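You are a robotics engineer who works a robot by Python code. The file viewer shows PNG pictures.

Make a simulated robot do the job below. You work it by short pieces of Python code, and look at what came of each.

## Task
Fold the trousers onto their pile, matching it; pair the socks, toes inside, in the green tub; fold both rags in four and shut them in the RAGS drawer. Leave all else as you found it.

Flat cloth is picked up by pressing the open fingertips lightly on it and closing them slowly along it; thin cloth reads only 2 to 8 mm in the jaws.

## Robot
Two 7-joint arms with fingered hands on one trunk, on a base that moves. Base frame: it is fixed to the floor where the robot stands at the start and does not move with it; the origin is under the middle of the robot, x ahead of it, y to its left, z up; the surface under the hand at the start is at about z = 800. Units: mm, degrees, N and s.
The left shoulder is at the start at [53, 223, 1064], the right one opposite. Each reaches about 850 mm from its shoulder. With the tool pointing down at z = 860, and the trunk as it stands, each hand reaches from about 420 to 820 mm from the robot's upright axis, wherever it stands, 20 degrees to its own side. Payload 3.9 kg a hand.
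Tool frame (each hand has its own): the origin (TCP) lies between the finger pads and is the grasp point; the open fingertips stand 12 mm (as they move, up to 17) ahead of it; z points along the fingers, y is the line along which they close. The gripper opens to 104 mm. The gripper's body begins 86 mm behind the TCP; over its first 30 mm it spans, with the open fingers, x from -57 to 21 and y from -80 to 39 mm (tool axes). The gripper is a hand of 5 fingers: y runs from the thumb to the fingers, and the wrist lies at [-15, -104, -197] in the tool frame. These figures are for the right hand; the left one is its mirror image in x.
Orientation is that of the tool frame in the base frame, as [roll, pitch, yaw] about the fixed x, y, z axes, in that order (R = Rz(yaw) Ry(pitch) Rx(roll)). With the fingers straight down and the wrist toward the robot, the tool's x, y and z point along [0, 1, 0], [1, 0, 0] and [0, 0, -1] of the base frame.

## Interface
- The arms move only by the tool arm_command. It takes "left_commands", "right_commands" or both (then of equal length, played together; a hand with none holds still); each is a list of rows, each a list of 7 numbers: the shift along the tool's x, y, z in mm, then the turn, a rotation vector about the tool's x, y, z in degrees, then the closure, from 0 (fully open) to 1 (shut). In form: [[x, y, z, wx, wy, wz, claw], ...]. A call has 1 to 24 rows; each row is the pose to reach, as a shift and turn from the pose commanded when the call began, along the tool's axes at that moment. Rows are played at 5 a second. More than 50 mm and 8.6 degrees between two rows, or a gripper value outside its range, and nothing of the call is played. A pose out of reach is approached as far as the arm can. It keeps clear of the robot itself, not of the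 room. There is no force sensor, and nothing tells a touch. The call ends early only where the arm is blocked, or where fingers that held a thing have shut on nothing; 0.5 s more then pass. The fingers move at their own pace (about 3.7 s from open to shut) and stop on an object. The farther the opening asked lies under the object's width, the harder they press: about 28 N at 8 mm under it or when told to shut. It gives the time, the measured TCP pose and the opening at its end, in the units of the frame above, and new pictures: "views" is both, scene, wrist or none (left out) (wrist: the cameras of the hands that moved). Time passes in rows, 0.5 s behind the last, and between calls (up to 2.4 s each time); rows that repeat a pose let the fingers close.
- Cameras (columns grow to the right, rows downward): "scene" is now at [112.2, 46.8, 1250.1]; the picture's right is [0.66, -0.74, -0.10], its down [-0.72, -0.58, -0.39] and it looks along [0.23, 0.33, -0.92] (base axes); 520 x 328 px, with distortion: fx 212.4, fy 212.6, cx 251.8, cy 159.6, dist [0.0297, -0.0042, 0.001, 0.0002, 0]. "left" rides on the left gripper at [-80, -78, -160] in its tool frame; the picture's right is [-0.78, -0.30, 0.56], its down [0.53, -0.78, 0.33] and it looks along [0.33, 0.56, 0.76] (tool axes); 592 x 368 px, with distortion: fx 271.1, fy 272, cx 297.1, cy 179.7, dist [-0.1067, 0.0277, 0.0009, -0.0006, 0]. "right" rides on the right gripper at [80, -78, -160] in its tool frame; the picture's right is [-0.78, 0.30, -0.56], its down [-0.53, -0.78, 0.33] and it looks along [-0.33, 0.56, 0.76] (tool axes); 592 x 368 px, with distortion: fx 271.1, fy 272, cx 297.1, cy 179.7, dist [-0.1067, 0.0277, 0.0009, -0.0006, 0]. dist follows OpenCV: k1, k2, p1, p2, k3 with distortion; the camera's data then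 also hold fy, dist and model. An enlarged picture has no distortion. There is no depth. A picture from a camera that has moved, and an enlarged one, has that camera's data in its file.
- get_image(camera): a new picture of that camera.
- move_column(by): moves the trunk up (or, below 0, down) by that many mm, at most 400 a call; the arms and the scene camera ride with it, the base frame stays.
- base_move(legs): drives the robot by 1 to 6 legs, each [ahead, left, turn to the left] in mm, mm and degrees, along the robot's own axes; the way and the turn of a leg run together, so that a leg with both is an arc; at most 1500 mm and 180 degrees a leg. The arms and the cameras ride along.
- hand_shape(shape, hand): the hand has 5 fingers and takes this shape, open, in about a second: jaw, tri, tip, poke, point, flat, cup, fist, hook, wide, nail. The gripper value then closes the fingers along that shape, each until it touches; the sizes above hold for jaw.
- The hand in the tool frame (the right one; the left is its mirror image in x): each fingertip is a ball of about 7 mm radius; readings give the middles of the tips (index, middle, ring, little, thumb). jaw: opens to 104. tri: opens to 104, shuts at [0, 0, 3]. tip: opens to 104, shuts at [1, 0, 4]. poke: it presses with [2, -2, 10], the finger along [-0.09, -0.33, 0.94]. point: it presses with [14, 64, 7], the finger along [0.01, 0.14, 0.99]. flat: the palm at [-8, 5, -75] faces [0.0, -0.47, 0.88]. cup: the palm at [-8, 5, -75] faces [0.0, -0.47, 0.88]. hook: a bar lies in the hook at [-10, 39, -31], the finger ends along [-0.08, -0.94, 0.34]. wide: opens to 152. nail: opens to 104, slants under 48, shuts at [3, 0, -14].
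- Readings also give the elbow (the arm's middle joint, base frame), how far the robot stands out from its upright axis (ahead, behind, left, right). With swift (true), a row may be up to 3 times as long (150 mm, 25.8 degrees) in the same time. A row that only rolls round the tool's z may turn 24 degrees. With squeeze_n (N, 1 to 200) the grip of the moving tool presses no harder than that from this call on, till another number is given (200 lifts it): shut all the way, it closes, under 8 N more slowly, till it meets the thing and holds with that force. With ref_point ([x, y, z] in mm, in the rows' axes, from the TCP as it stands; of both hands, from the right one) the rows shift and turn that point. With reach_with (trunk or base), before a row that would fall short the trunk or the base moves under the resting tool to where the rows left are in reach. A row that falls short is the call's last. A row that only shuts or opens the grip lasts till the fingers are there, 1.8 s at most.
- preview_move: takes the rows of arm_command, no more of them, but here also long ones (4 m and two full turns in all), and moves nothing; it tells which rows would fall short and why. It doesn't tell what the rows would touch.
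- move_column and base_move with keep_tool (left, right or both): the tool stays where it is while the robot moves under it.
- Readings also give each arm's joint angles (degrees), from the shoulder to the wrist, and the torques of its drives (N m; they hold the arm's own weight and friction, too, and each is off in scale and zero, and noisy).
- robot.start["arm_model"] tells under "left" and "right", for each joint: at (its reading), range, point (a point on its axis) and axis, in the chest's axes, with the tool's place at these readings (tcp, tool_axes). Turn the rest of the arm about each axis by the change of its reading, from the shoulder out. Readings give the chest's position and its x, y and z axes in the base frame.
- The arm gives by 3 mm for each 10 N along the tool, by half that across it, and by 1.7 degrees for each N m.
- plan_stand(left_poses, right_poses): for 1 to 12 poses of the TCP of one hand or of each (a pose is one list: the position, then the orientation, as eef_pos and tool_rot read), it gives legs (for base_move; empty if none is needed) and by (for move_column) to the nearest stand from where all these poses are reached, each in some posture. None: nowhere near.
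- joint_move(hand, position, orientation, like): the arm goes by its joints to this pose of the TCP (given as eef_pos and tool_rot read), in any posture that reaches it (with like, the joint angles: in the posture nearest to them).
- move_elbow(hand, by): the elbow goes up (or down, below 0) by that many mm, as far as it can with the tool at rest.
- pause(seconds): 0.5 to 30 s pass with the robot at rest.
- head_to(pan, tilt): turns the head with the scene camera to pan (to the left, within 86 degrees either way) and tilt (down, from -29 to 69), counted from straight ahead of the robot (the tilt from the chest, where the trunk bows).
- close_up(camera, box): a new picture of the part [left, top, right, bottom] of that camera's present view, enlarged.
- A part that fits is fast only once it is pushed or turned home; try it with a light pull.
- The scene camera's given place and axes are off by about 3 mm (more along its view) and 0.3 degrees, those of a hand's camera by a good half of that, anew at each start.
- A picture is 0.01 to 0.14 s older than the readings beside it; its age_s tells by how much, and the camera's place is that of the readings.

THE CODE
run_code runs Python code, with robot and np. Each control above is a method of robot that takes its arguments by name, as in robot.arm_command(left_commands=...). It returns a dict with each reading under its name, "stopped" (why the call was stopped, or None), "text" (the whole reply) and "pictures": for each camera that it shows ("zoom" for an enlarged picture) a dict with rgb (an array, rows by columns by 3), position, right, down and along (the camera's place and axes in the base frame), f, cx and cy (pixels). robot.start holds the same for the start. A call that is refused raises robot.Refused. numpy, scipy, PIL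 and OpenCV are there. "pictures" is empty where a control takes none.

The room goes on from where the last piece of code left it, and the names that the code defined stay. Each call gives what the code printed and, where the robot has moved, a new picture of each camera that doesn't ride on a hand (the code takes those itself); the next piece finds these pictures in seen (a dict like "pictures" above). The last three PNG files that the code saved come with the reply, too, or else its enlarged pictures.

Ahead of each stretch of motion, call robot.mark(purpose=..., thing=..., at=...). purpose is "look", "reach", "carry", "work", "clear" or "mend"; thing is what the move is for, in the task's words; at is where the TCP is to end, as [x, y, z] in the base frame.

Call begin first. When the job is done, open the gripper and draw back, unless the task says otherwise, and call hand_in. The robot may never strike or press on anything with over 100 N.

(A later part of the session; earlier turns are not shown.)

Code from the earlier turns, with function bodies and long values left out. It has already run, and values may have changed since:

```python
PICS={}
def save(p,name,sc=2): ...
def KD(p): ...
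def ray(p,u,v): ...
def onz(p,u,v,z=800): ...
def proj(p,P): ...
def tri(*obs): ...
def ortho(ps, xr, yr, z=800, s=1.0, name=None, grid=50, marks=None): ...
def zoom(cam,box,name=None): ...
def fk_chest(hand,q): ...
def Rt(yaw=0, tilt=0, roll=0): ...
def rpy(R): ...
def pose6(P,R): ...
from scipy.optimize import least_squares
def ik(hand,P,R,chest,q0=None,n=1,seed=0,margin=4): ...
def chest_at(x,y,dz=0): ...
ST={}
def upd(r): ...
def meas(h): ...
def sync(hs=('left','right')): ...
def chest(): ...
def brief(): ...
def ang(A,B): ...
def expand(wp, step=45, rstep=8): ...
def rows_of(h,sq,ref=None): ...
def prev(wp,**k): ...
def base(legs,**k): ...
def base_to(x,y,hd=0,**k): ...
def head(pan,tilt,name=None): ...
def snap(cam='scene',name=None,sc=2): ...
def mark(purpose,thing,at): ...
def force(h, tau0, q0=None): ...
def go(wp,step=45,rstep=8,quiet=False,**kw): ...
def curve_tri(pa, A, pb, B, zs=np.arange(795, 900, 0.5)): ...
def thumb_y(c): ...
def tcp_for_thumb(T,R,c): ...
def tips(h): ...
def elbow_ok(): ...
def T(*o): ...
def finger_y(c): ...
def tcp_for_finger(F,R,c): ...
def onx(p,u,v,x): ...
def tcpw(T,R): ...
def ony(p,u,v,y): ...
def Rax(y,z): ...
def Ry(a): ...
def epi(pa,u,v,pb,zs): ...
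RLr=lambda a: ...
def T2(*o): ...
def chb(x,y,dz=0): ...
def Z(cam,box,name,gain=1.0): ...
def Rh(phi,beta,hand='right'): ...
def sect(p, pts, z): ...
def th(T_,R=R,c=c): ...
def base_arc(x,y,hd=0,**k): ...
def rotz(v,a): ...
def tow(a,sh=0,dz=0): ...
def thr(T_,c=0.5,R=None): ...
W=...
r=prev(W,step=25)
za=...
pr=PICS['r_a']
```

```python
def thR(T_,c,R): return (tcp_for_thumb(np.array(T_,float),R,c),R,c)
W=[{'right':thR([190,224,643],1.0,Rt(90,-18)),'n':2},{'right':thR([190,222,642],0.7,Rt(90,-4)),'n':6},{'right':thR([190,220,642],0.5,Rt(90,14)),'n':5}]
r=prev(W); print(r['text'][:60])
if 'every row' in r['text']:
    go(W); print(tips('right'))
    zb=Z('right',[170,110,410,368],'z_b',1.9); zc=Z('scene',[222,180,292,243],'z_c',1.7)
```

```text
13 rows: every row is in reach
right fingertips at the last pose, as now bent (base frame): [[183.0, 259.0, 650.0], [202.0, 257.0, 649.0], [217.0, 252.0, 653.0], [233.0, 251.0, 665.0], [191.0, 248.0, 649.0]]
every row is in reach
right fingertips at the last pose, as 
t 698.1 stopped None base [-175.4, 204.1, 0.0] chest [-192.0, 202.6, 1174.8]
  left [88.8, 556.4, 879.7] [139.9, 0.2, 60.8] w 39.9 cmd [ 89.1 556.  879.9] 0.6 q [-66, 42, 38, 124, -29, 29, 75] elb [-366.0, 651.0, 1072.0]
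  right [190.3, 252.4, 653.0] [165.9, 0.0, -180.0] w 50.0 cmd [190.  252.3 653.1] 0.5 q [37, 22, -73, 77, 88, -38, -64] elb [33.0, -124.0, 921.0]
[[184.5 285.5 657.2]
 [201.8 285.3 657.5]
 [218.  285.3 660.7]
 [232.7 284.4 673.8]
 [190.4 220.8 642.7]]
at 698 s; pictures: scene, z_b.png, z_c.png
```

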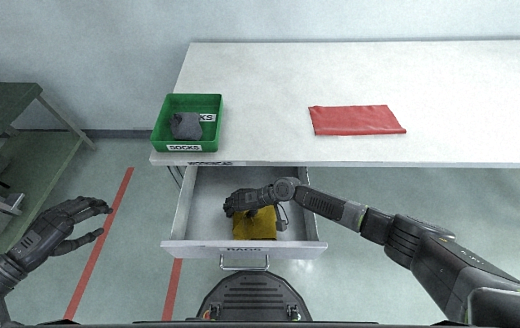

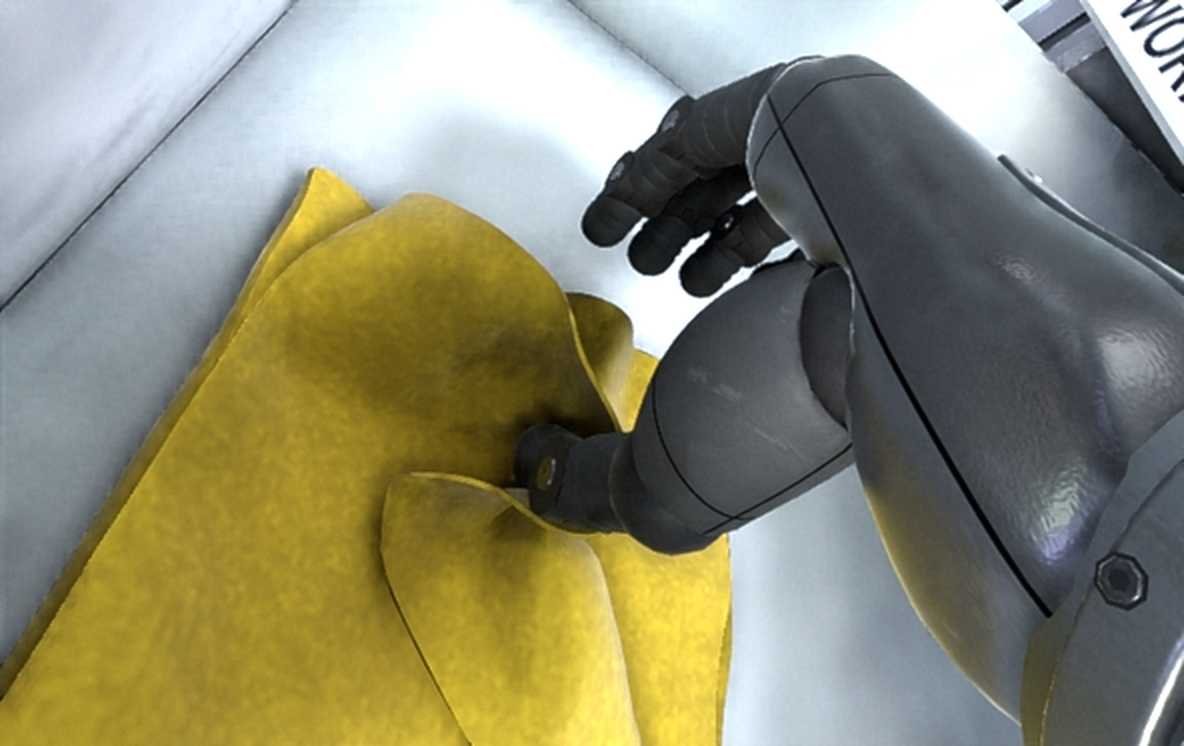

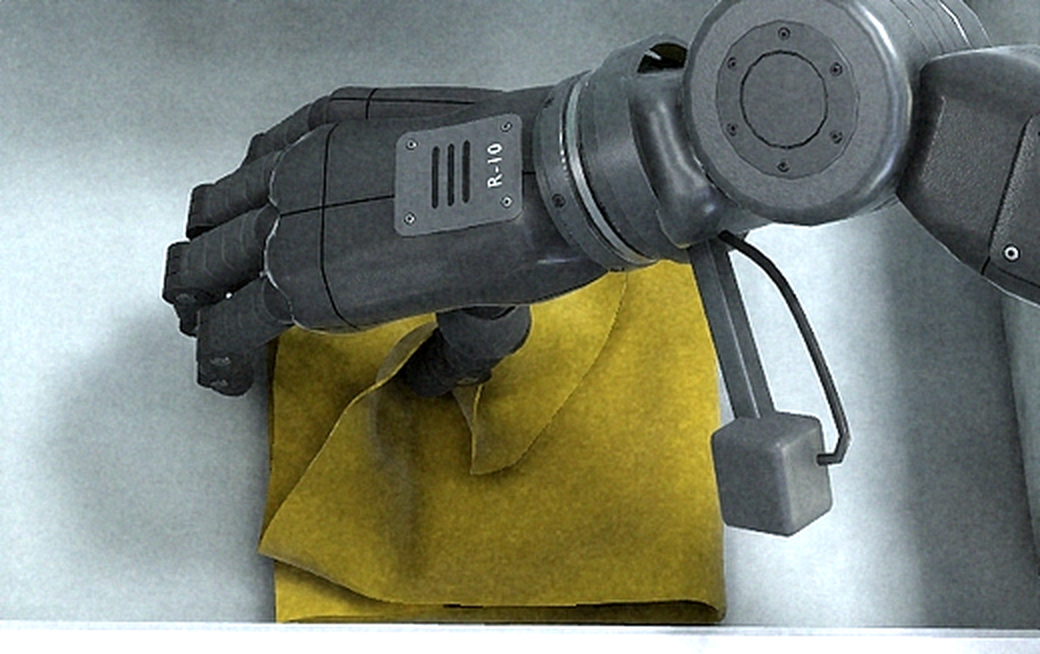

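```python
from scipy.spatial.transform import Rotation as Rot
def lean(R,a):  # fingers lean toward +x by a
    return Rot.from_euler('y',-a,degrees=True).as_matrix()@R
Rl=lean(Rt(90,16),20); print(Rl[:,2])
W=[{'right':thR([203,222,641],0.5,lean(Rt(90,16),10)),'n':2},{'right':thR([235,240,640],0.5,Rl),'n':3},{'right':thR([270,268,639],0.5,Rl),'n':4},{'right':thR([262,285,690],0.5,Rl),'n':2}]
for w in W:
    P,R,_=w['right']; print(P,'wrist',P+R@[-15,-104,-197],'side',P+R@[-58,0,-129],'cam',P+R@[80,-78,-160])
r=prev(W); print(r['text'][:60])
```

```text
[ 0.3  0.3 -0.9]
[200.9 253.9 653.1] wrist [187.7  99.6 813.9] side [236.5 218.3 785.3] cam [ 99.1 134.8 769.5]
[230.8 271.9 651.5] wrist [189.9 117.6 807.7] side [242.9 236.3 787.9] cam [110.4 152.8 748.5]
[265.8 299.9 650.5] wrist [224.9 145.6 806.7] side [277.9 264.3 786.9] cam [145.4 180.8 747.5]
[257.8 316.9 701.5] wrist [216.9 162.6 857.7] side [269.9 281.3 837.9] cam [137.4 197.8 798.5]
11 rows: every row is in reach
right fingertips at the last pose, as now bent (base frame): [[250.0, 350.0, 705.0], [266.0, 350.0, 710.0], [281.0, 350.0, 720.0], [291.0, 348.0, 737.0], [262.0, 286.0, 690.0]]
every row is in reach
right fingertips at the last pose, as
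at 698 s; pictures: scene
```

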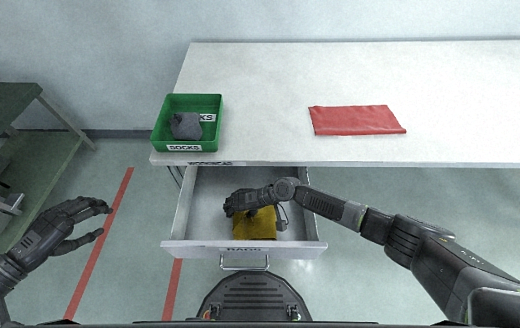

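```python
Rb=Rt(90,15)
W=[{'right':thR([203,222,641],0.5,lean(Rb,2)),'n':2},{'right':thR([235,240,640],0.5,lean(Rb,8)),'n':3},{'right':thR([268,268,639],0.5,lean(Rb,15)),'n':4},{'right':thR([262,285,680],0.5,lean(Rb,15)),'n':2},{'right':thR([225,280,740],0.5,lean(Rt(90,0),5)),'n':2}]
for w in W:
    P,R,_=w['right']; print(P,'wrist',P+R@[-15,-104,-197],'side',P+R@[-58,0,-129],'cam',P+R@[80,-78,-160])
r=prev(W); print(r['text'][:60])
mark('work','yellow rag',W[2]['right'][0].round().tolist())
if 'every row' in r['text']:
    go(W); pr=snap('right','r_a'); zc=Z('scene',[222,180,292,243],'z_c',1.7)
```

```text
[202.6 254.1 652.7] wrist [211.9 102.6 816.5] side [256.2 220.7 779.2] cam [118.  137.3 784.2]
[233.4 272.1 651.6] wrist [225.5 120.6 815.5] side [273.5 238.7 783. ] cam [135.5 155.3 773.5]
[265.  300.1 650.3] wrist [237.2 148.6 812. ] side [288.7 266.7 785.7] cam [152.9 183.3 759.4]
[259.  317.1 691.3] wrist [231.2 165.6 853. ] side [282.7 283.7 826.7] cam [146.9 200.3 800.4]
[224.7 314.  743. ] wrist [222.5 210.  940.5] side [271.3 314.  876.6] cam [131.1 236.  895.4]
14 rows: every row is in reach
right fingertips at the last pose, as now bent (base frame): [[219.0, 347.0, 739.0], [236.0, 347.0, 740.0], [253.0, 348.0, 746.0], [266.0, 350.0, 759.0], [225.0, 281.0, 740.0]]
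every row is in reach
right fingertips at the last pose, as 
t 701.5 stopped None base [-175.4, 204.1, 0.0] chest [-191.6, 203.2, 1174.4]
  left [88.9, 556.4, 879.6] [139.9, 0.2, 60.8] w 39.9 cmd [ 89.1 556.  879.9] 0.6 q [-66, 42, 38, 125, -29, 29, 75] elb [-366.0, 650.0, 1072.0]
  right [224.8, 314.1, 742.7] [-180.0, 5.1, 179.9] w 50.0 cmd [224.7 314.  743. ] 0.5 q [52, 12, -78, 84, 62, -52, -27] elb [100.0, -68.0, 966.0]
at 702 s; pictures: scene, r_a.png, z_c.png
```

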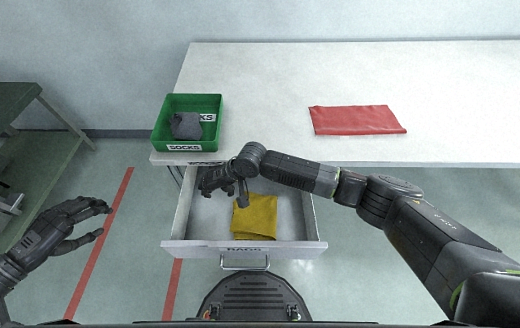

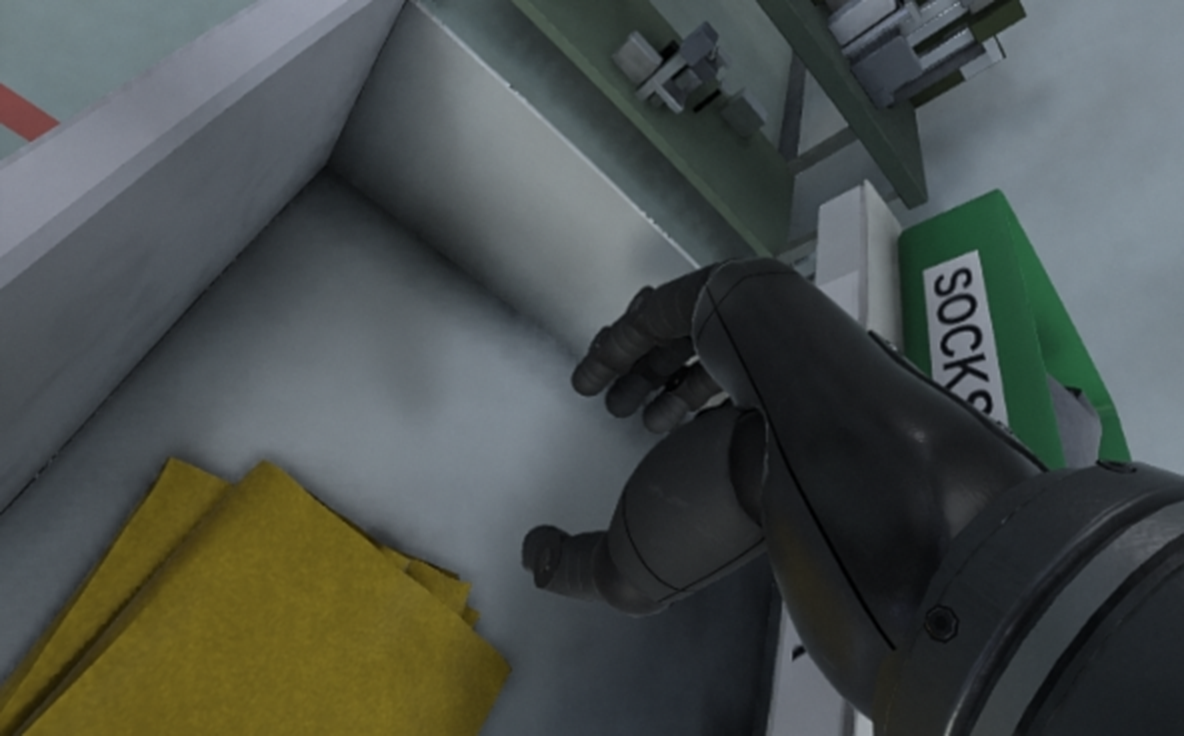

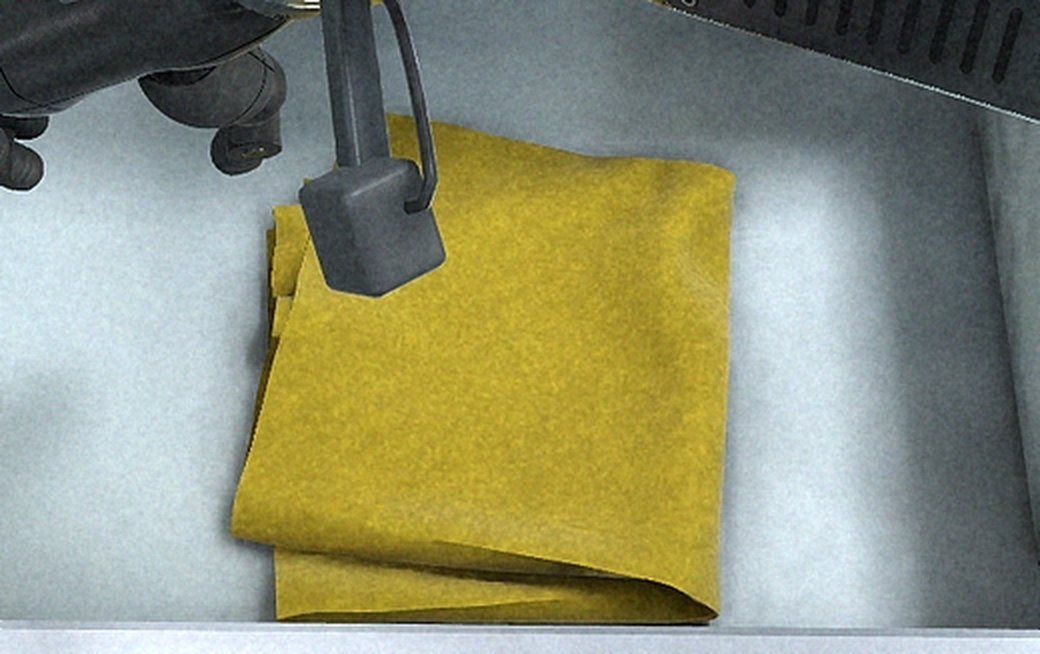

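```python
pr=PICS['r_a']
zb=Z('right',[60,210,280,368],'z_b',1.9)
for nm,(u,v,z) in {'bot roll':(170,458,626),'top roll':(266,461,638),'top loose':(510,668,630),'a':(470,585,628),'b':(480,615,625),'c':(460,576,625)}.items(): print(nm,onz(pr,u/2,v/2,z))
for nm,(u,v,z) in {'fold near':(718,612,630),'fold far':(735,175,632),'top roll':(232,532,638),'bot roll':(277,618,628)}.items(): print(nm,onz(zc,u/2,v/2,z))
o=ortho([pr],(90,330),(100,340),z=628,s=3.6,name='o_y',grid=20)
```

```text
bot roll [111.5 269.2 626. ]
top roll [142.7 283.9 638. ]
top loose [294.5 250.  630. ]
a [257.  278.3 628. ]
b [270.1 267.7 625. ]
c [251.3 280.6 625. ]
fold near [118.2 121.6 630. ]
fold far [273.3 106.1 632. ]
top roll [140.7 280.8 638. ]
bot roll [116.  265.4 628. ]
at 702 s; pictures: z_b.png, o_y.png
```

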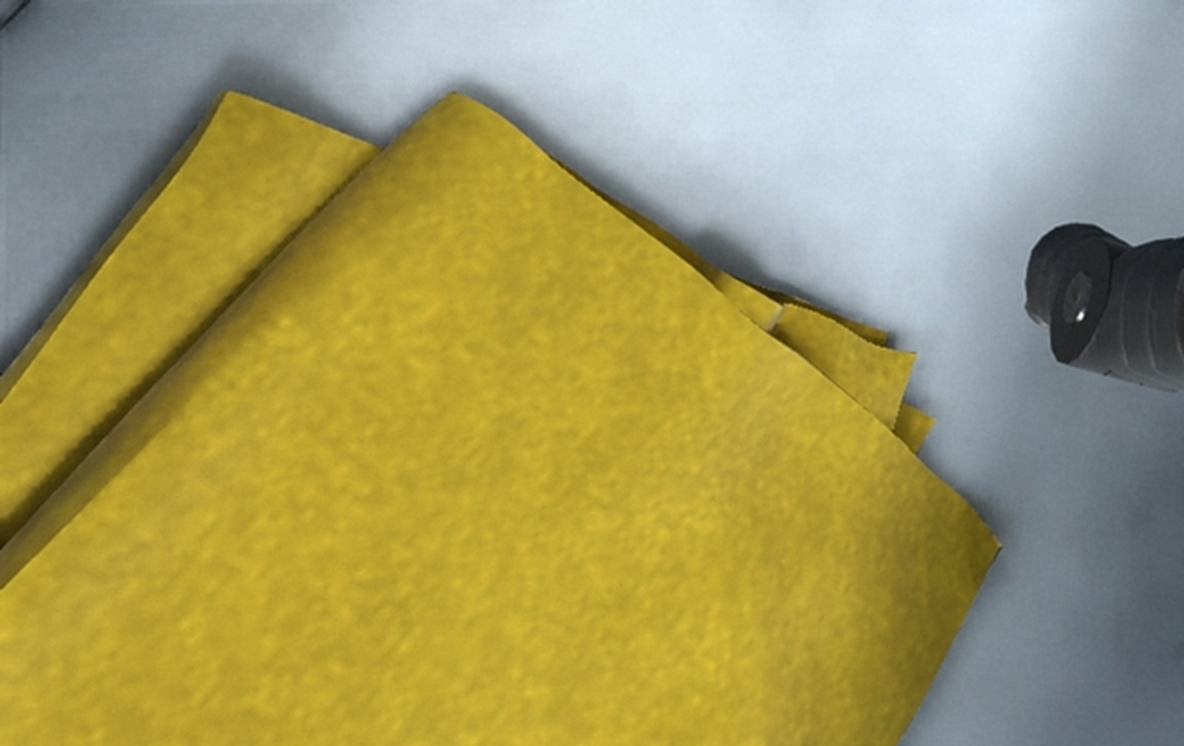

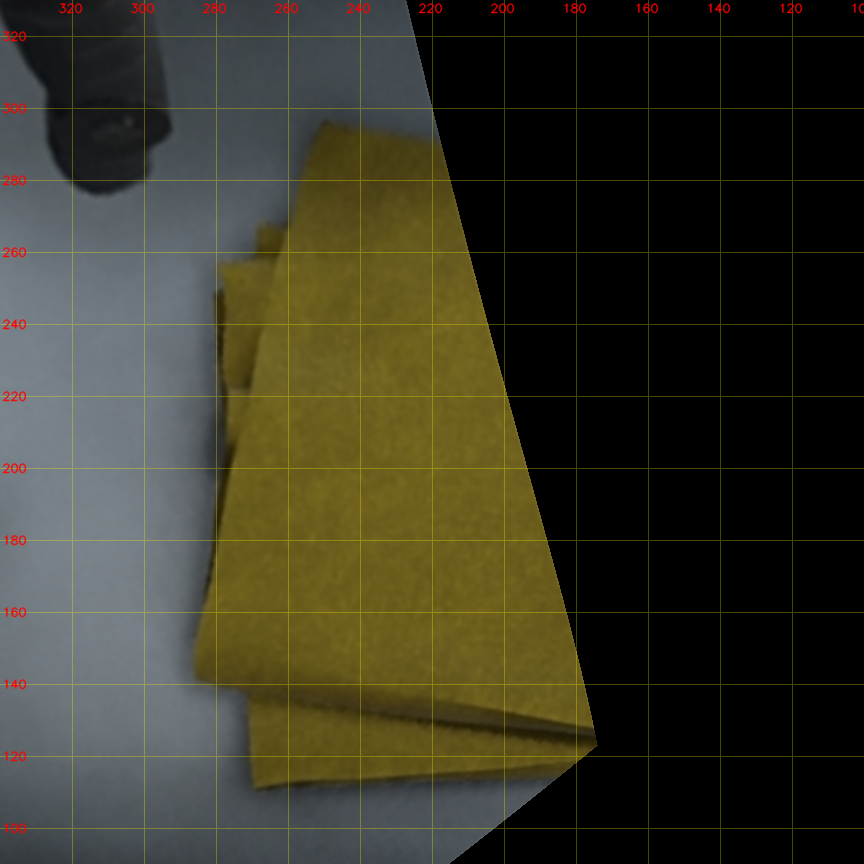

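```python
brief()
p=snap('scene','s.png')
r=snap('right','r.png')
l=snap('left','l.png')
```

```text
t 701.5 stopped None base [-175.4, 204.1, 0.0] chest [-191.6, 203.2, 1174.4]
  left [88.9, 556.4, 879.6] [139.9, 0.2, 60.8] w 39.9 cmd [ 89.1 556.  879.9] 0.6 q [-66, 42, 38, 125, -29, 29, 75] elb [-366.0, 650.0, 1072.0]
  right [224.8, 314.1, 742.7] [-180.0, 5.1, 179.9] w 50.0 cmd [224.7 314.  743. ] 0.5 q [52, 12, -78, 84, 62, -52, -27] elb [100.0, -68.0, 966.0]
at 702 s; pictures: s.png.png, r.png.png, l.png.png
```

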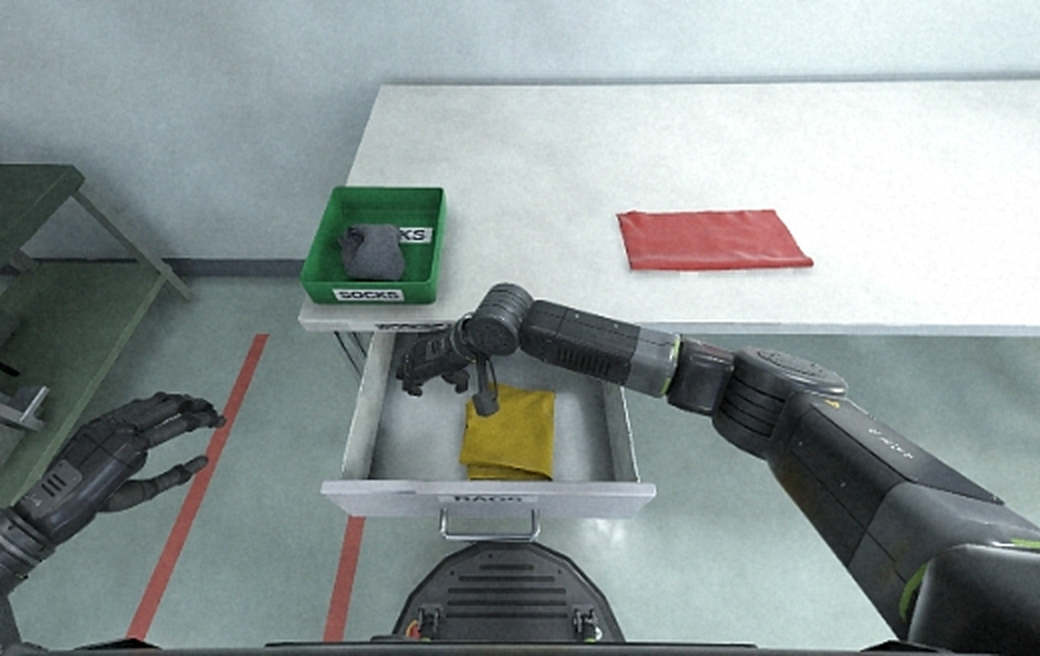

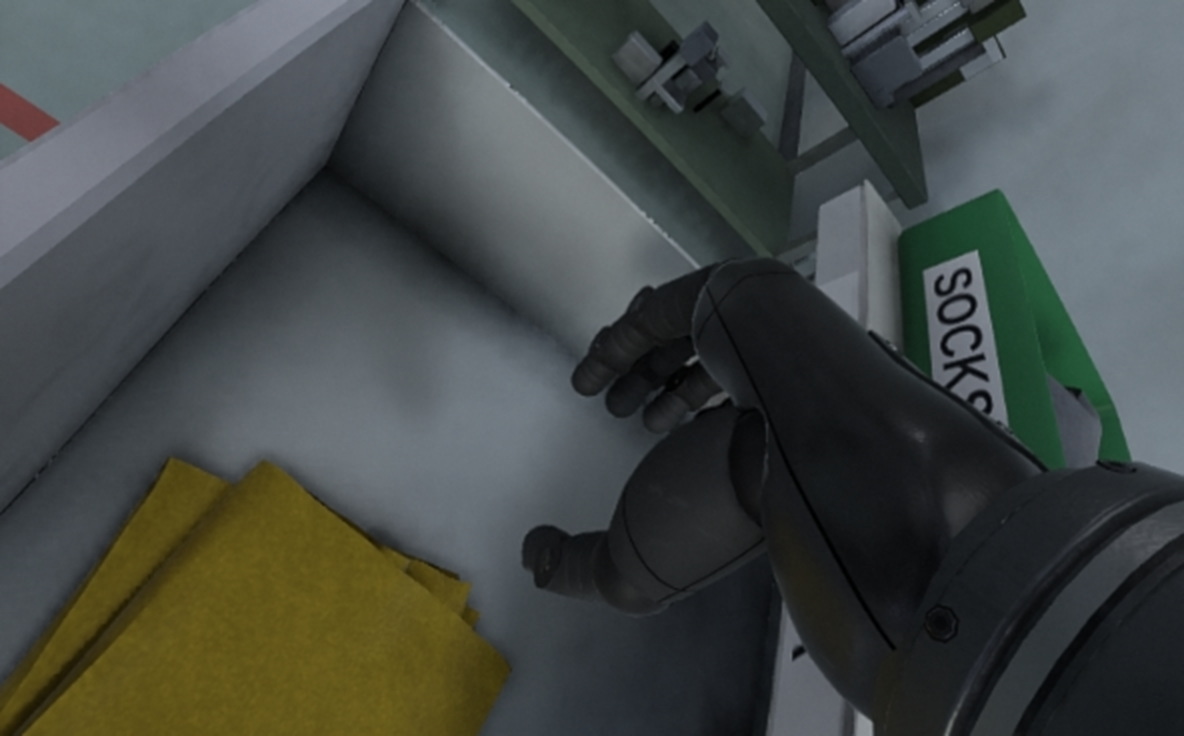

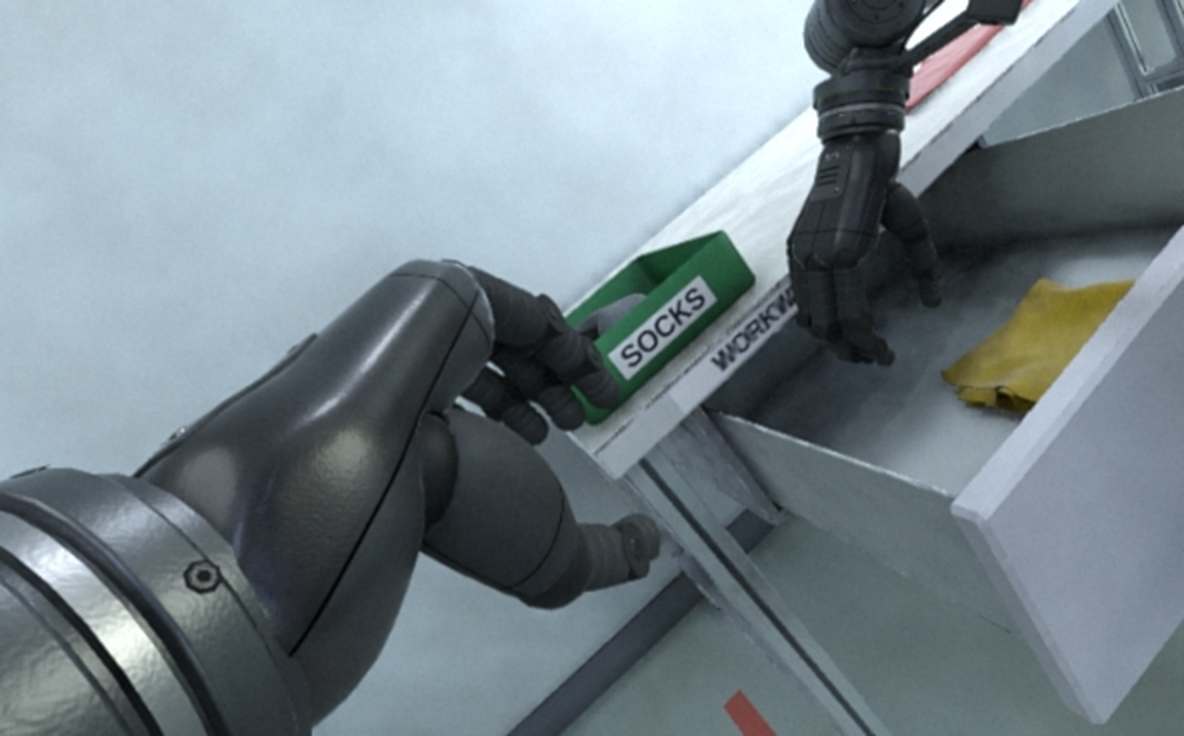

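```python
z1=Z('scene',[215,180,295,250],'zy',1.3)
ortho([z1,PICS['r.png']][:1],(70,340),(60,330),z=630,s=3,name='oy',grid=25)
z2=Z('scene',[295,90,420,150],'zr',1.0)
ortho([z2],(380,640),(-380,30),z=804,s=2.5,name='or',grid=25)
```

```text
at 702 s; pictures: oy.png, zr.png, or.png
```

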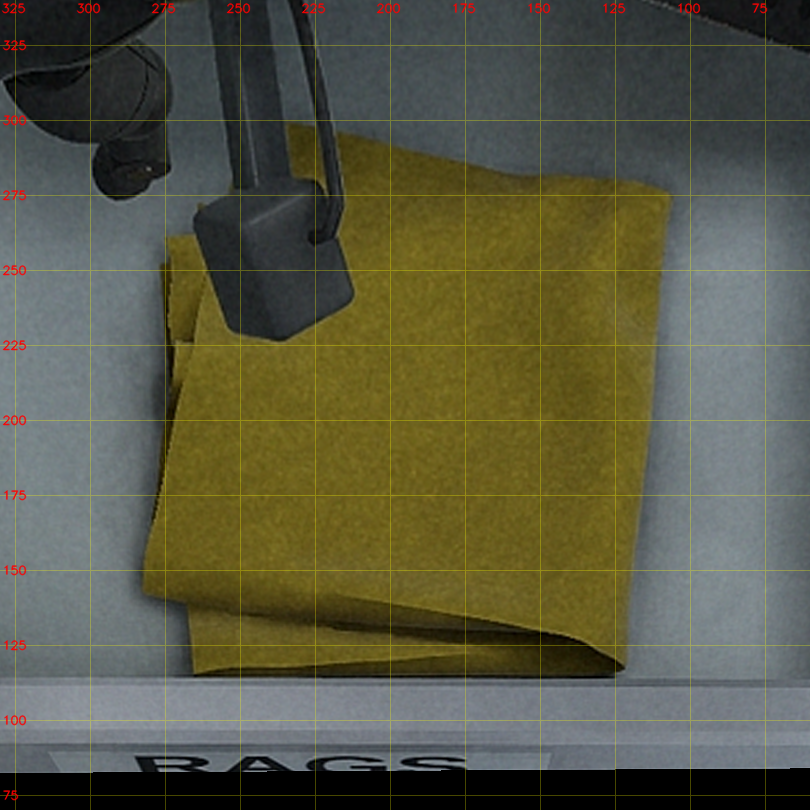

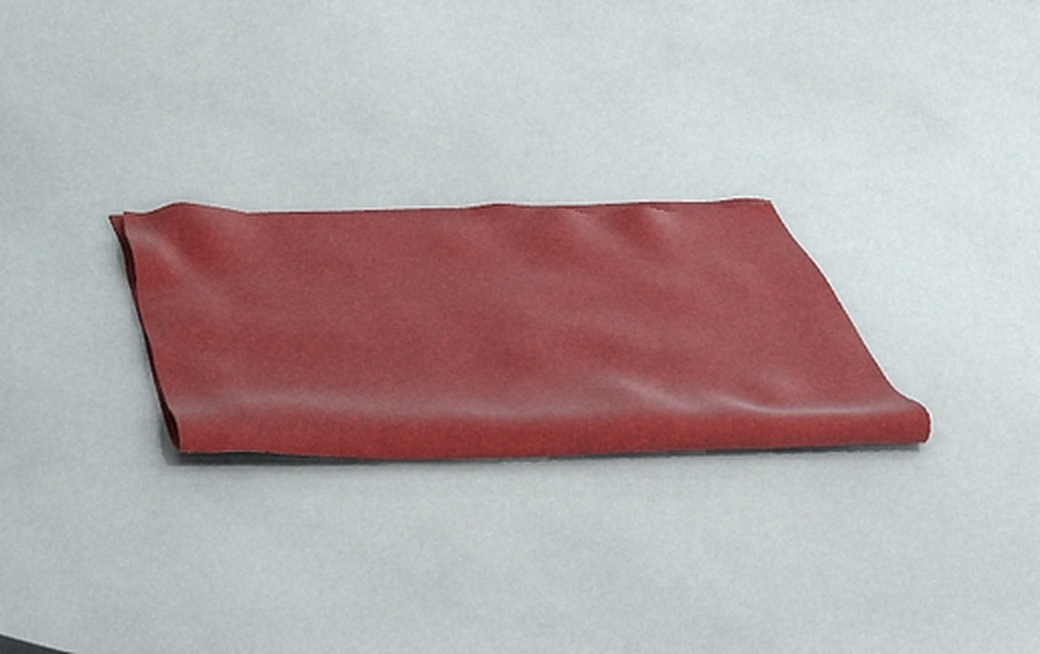

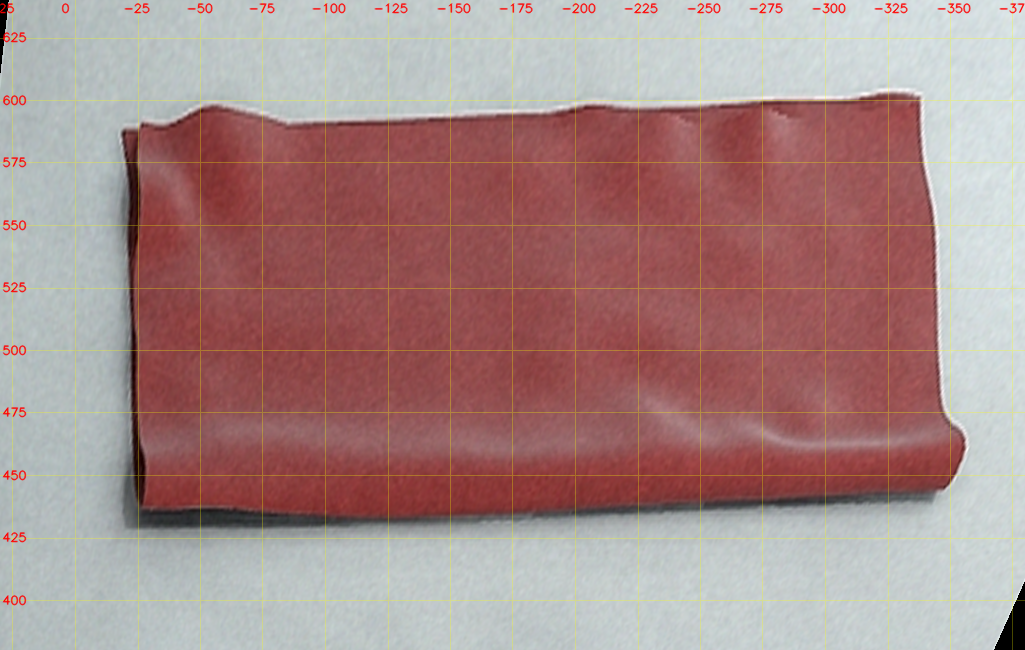

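```python
z3=Z('right',[60,200,300,368],'zy2',1.6)
ortho([z3],(90,320),(150,320),z=628,s=4,name='oy2',grid=25)
z4=Z('left',[450,120,592,220],'zy3',1.3)
```

```text
at 702 s; pictures: zy2.png, oy2.png, zy3.png
```

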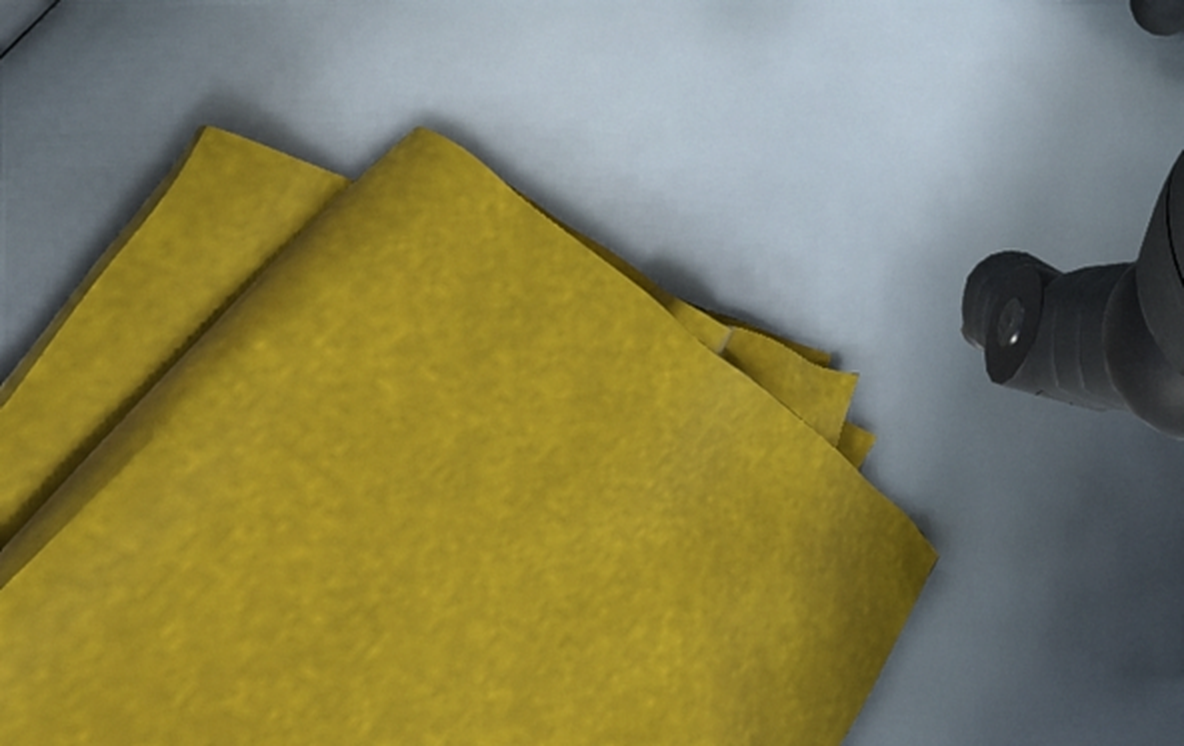

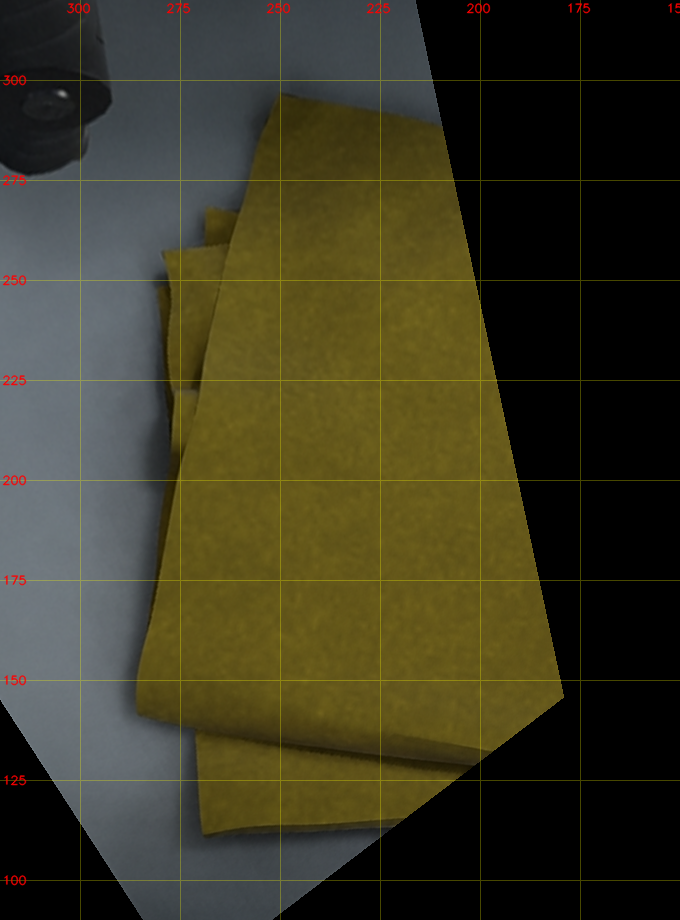

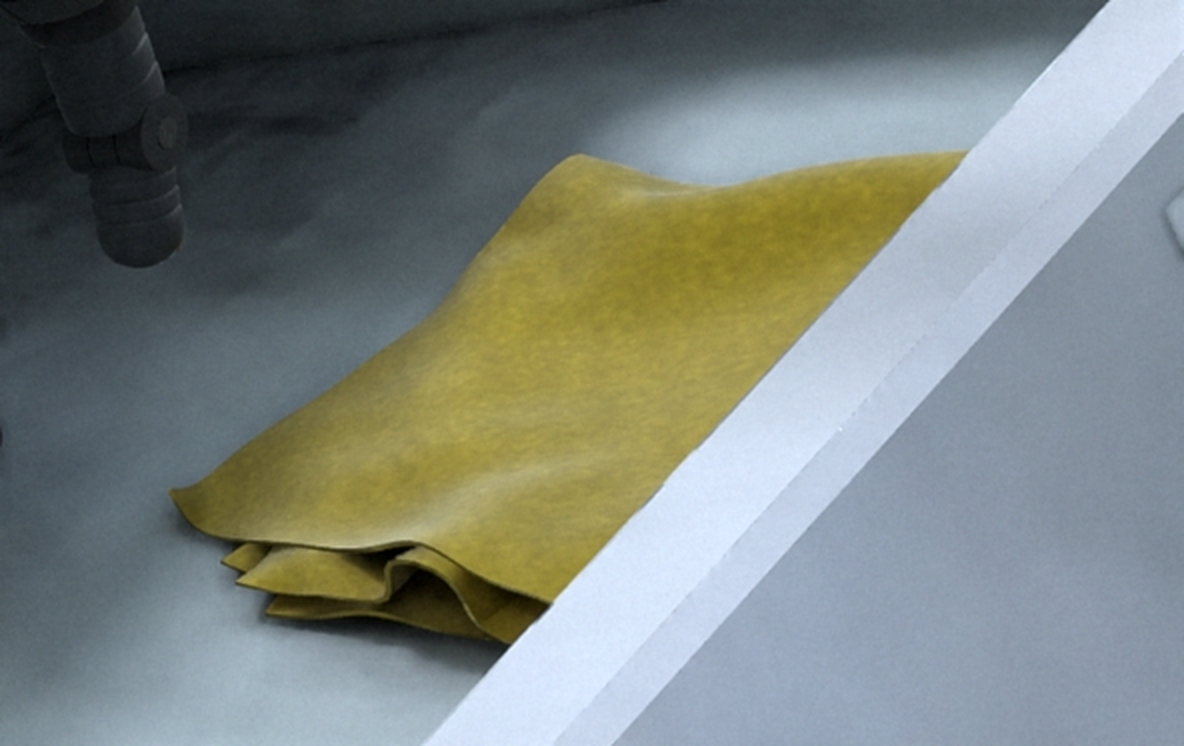

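```python
print('c4',T2((z3,938,556),(z4,171,491)))
print('c3',T2((z3,859,373),(z4,238,584)))
print('c2',T2((z3,875,438),(z4,223,562)))
print('c1',T2((z3,831,358),(z4,267,613)))
for n,(u,v) in dict(peak=(405,558),farfoot=(385,598),nearfoot=(500,640),mid=(460,600)).items(): print(n,ony(z4,u/2,v/2,276).round(1))
print(ST['right_fingertips'],ST['left_fingertips'])
print([k for k in ST])
```

```text
c4 (array([297.4, 250.3, 627.9]), [0.4, 0.4])
c3 (array([258. , 280. , 627.9]), [0.5, 0.5])
c2 (array([271.6, 269. , 623.1]), [0.7, 0.7])
c1 (array([252.7, 281.5, 620.7]), [0.6, 0.6])
peak [215.3 276.  640.6]
farfoot [225.9 276.  626.3]
nearfoot [204.4 276.  618.1]
mid [208.2 276.  629.3]
[[5.8, 33.1, 4.0], [-11.5, 33.0, 3.7], [-27.7, 33.8, 0.6], [-42.4, 36.1, -12.4], [-0.1, -33.2, 2.3]] [[-6.1, 27.7, 4.7], [11.7, 28.1, 3.9], [27.5, 28.8, -0.1], [43.0, 30.0, -12.0], [-0.1, -29.6, 3.1]]
['stopped', 'time', 'left_eef_pos', 'left_tool_rot', 'left_width', 'left_shape', 'left_fingertips', 'left_joint angles', 'left_joint torques', 'left_elbow', 'right_eef_pos', 'right_tool_rot', 'right_width', 'right_shape', 'right_fingertips', 'right_joint angles', 'right_joint torques', 'right_elbow', 'trunk travel left (down, up)', 'robot x, y, heading', 'stands out', 'chest position', 'chest axes', 'head pan, tilt', 'arm_model', "left joints allow a turn about the tool's z of", "right joints allow a turn about the tool's z of", 'stopped in row 6 (right hand)', 'stopped in row 6 (left hand)', 'stopped in row 3 (right hand)']
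at 702 s; pictures: none, as the robot has not moved
```

```python
TIP0=np.array([[6,59,3],[-11,59,4],[-28,60,0],[-43,57,-19],[0,-60,2.]])
TIP5=np.array([[5.8, 33.1, 4.0], [-11.5, 33.0, 3.7], [-27.7, 33.8, 0.6], [-42.4, 36.1, -12.4], [-0.1, -33.2, 2.3]])
TIP1=np.array([[6,7,4],[-11,7,4],[-27,8,0],[-42,10,-12],[0,-8,3.]])
def tipsat(c,hand='right'):
    T=TIP0+(TIP5-TIP0)*c/0.5 if c<=.5 else TIP5+(TIP1-TIP5)*(c-.5)/.5
    return T*([1,1,1] if hand=='right' else [-1,1,1])
def pose_ring_thumb(ring,thumb,roll):
    def f(v):
        R=Rt(v[0],v[1],roll); T=tipsat(v[2]); return R@(T[4]-T[2])-(np.array(thumb)-np.array(ring))
    s=least_squares(f,[30,0,.5]); v=s.x; R=Rt(v[0],v[1],roll); P=np.array(ring)-R@tipsat(v[2])[2]
    return P,R,float(v[2]),v
for roll in (12,-12):
    P,R,c,v=pose_ring_thumb([250,274,628],[185,263,629],roll); print(roll,P.round(1),v.round(2)); print((P+tipsat(c)@R.T).round(1))
```

```text
12 [209.7 279.2 632.8] [34.1  2.8  0.6]
[[230.5 301.2 631.5]
 [240.1 287.2 628.2]
 [250.  274.  628. ]
 [261.1 260.8 637.6]
 [185.  263.  629. ]]
-12 [209.5 279.8 627.1] [33.3 -8.2  0.6]
[[230.6 299.5 617.9]
 [240.2 285.7 621.7]
 [250.  274.  628. ]
 [260.2 266.6 643.2]
 [185.  263.  629. ]]
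at 702 s; pictures: none, as the robot has not moved
```

```python
P,R,c,v=pose_ring_thumb([250,274,628],[185,263,629],12)
wp=[{'right':(P+[0,0,22],R,c)}]
r=prev(wp)
if 'every row' in r['text']:
    mark('reach','yellow rag',P)
    go(wp,squeeze_n=22)
    print(tips('right'))
    r=snap('right','r'); z=Z('right',[180,130,400,290],'zr',1.6)
    z4=Z('left',[450,120,592,220],'zl',1.3)
```

```text
8 rows: every row is in reach
right fingertips at the last pose, as now bent (base frame): [[233.0, 303.0, 654.0], [243.0, 290.0, 650.0], [253.0, 276.0, 651.0], [264.0, 263.0, 659.0], [182.0, 262.0, 650.0]]
t 703.6 stopped None base [-175.4, 204.1, 0.0] chest [-192.3, 202.9, 1174.4]
  left [88.7, 556.4, 879.7] [139.9, 0.2, 60.8] w 39.9 cmd [ 89.1 556.  879.9] 0.6 q [-66, 42, 38, 125, -29, 29, 75] elb [-366.0, 651.0, 1072.0]
  right [209.9, 278.6, 654.5] [177.2, -12.1, 124.6] w 44.4 cmd [209.7 279.2 654.8] 0.57 q [23, 13, -60, 86, 18, -46, 30] elb [-24.0, -79.0, 876.0]
[[229.5 300.5 653.1]
 [240.6 287.7 648.8]
 [250.  273.6 649.9]
 [261.7 259.6 658.8]
 [185.4 262.8 650.1]]
at 704 s; pictures: scene, r.png, zr.png, zl.png
```

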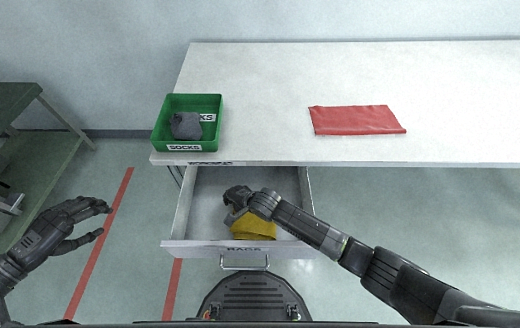

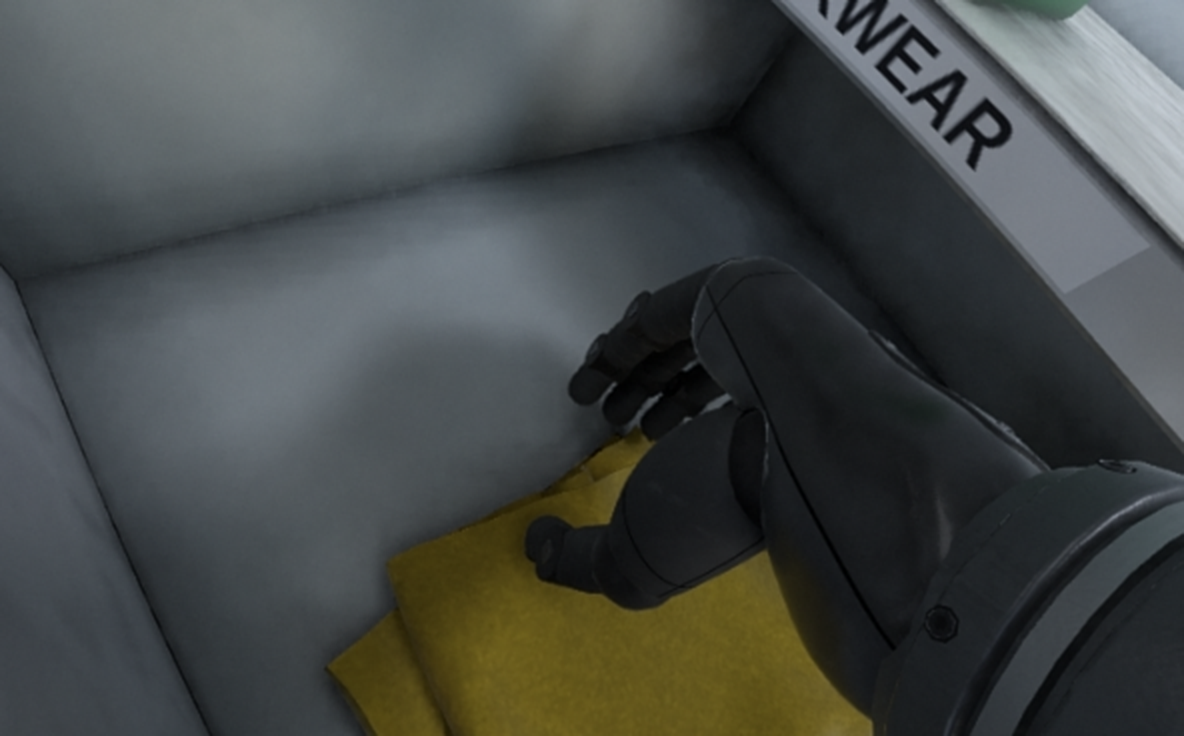

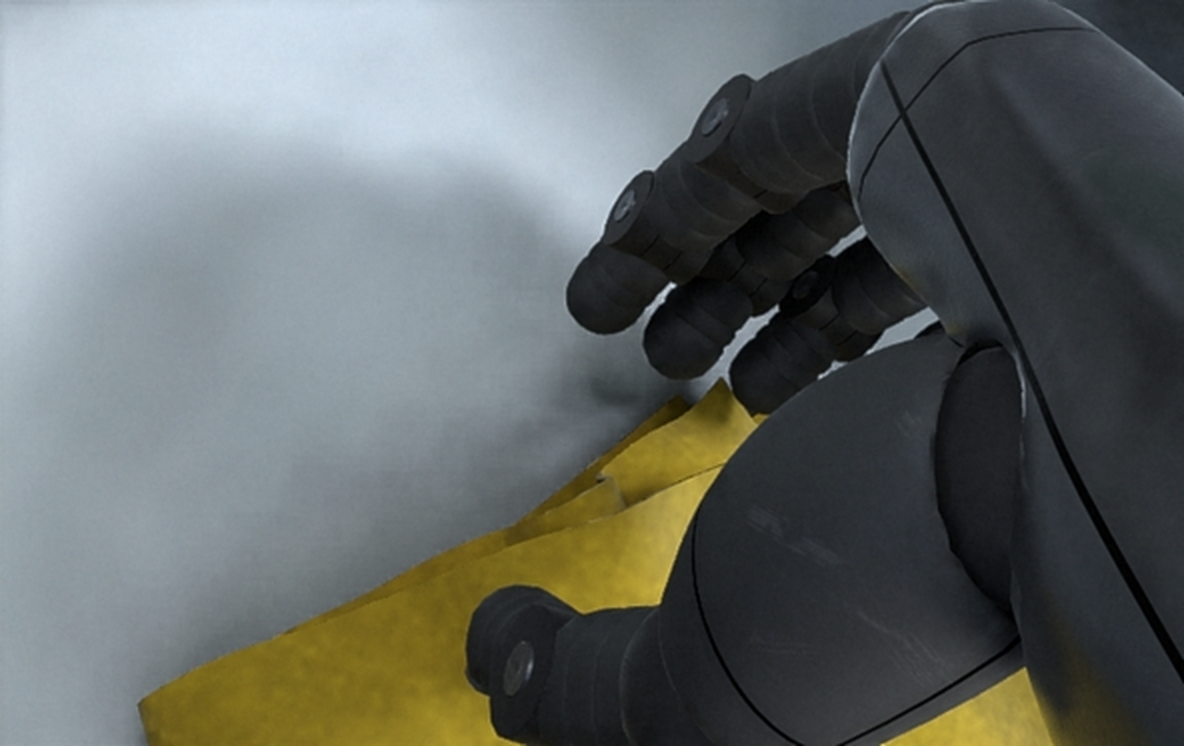

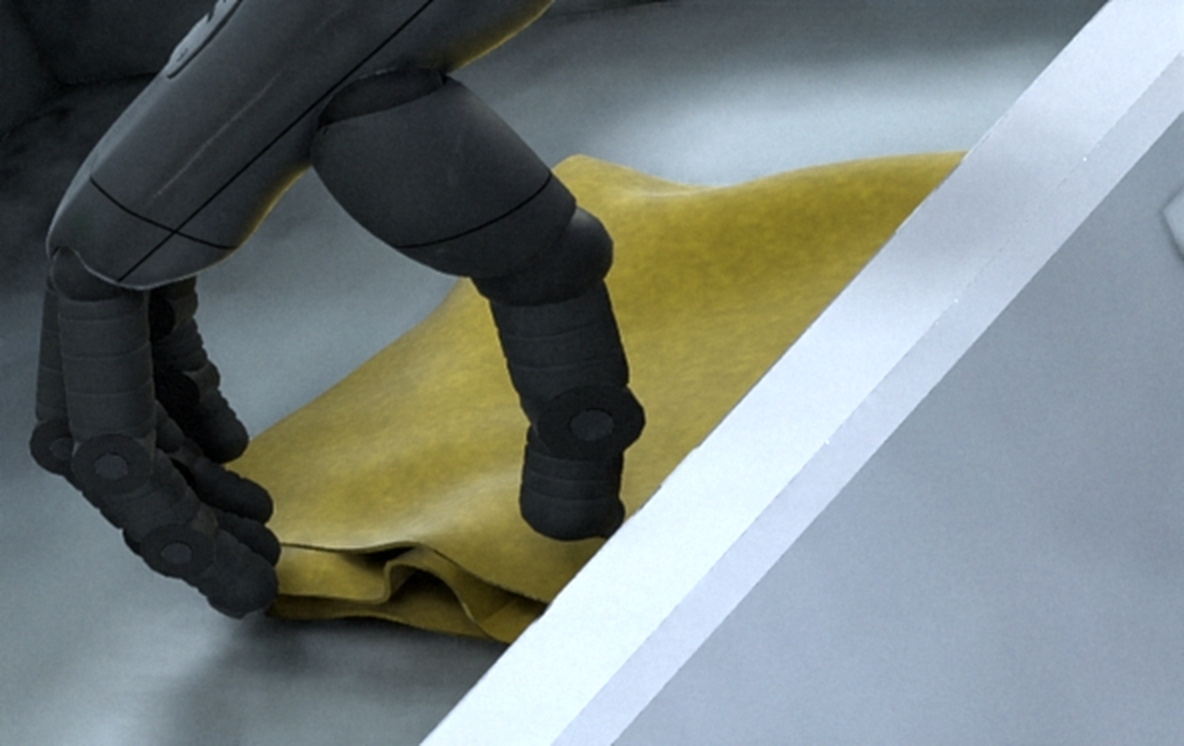

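```python
print('c3',T2((z,722,378),(z3,859,373)),onz(z,361,189,628))
print('c1',T2((z,680,395),(z3,831,358)))
print('edge4',onz(z,361,232,632),onz(z,361,232,636))
print('back corner',onz(r,732/2,128/2,621),'front corner',onz(r,18/2,282/2,621))
```

```text
c3 (array([257.4, 279.9, 628.4]), [0.3, 0.3]) [257.9 280.2 628. ]
c1 (array([252.9, 282. , 619.4]), [0.6, 0.6])
edge4 [243.5 266.7 632. ] [240.8 266.8 636. ]
back corner [512.7 435.5 621. ] front corner [ 79.3 437.6 621. ]
at 704 s; pictures: none, as the robot has not moved
```

```python
ring=np.array([249,275,628.]); th0=np.array([184,264,629.]); th1=np.array([156,261,629.])
wp=[]
P,R,c,v=pose_ring_thumb(ring,th0,12); wp.append({'right':(P,R,c),'n':3}); wp.append({'right':(P,R,c)})
for f in np.linspace(0,1,8)[1:]:
    P,R,c,v=pose_ring_thumb(ring,th0+f*(th1-th0),12); wp.append({'right':(P,R,c)})
print(P,v)
mark('work','yellow rag',P)
go(wp)
print(tips('right'))
z=Z('right',[140,130,400,330],'zr',1.6)
z4=Z('left',[450,120,592,220],'zl',1.3)
z1=Z('scene',[215,180,295,250],'zy',1.3)
```

```text
[196.4 279.9 632.6] [25.6  1.9  0.3]
t 706.3 stopped None base [-175.4, 204.1, 0.0] chest [-192.6, 202.9, 1174.4]
  left [88.7, 556.3, 879.7] [139.9, 0.2, 60.8] w 39.9 cmd [ 89.1 556.  879.9] 0.6 q [-66, 42, 38, 125, -29, 29, 75] elb [-366.0, 651.0, 1072.0]
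  right [197.6, 280.5, 635.0] [178.0, -12.0, 115.7] w 78.8 cmd [196.4 279.9 632.6] 0.28 q [16, 9, -56, 86, 5, -47, 38] elb [-59.0, -59.0, 860.0]
[[235.2 305.7 634.7]
 [242.2 290.3 630.5]
 [250.3 275.7 630.7]
 [258.4 259.3 641.7]
 [154.2 260.  629.9]]
at 706 s; pictures: scene, zr.png, zl.png, zy.png
```

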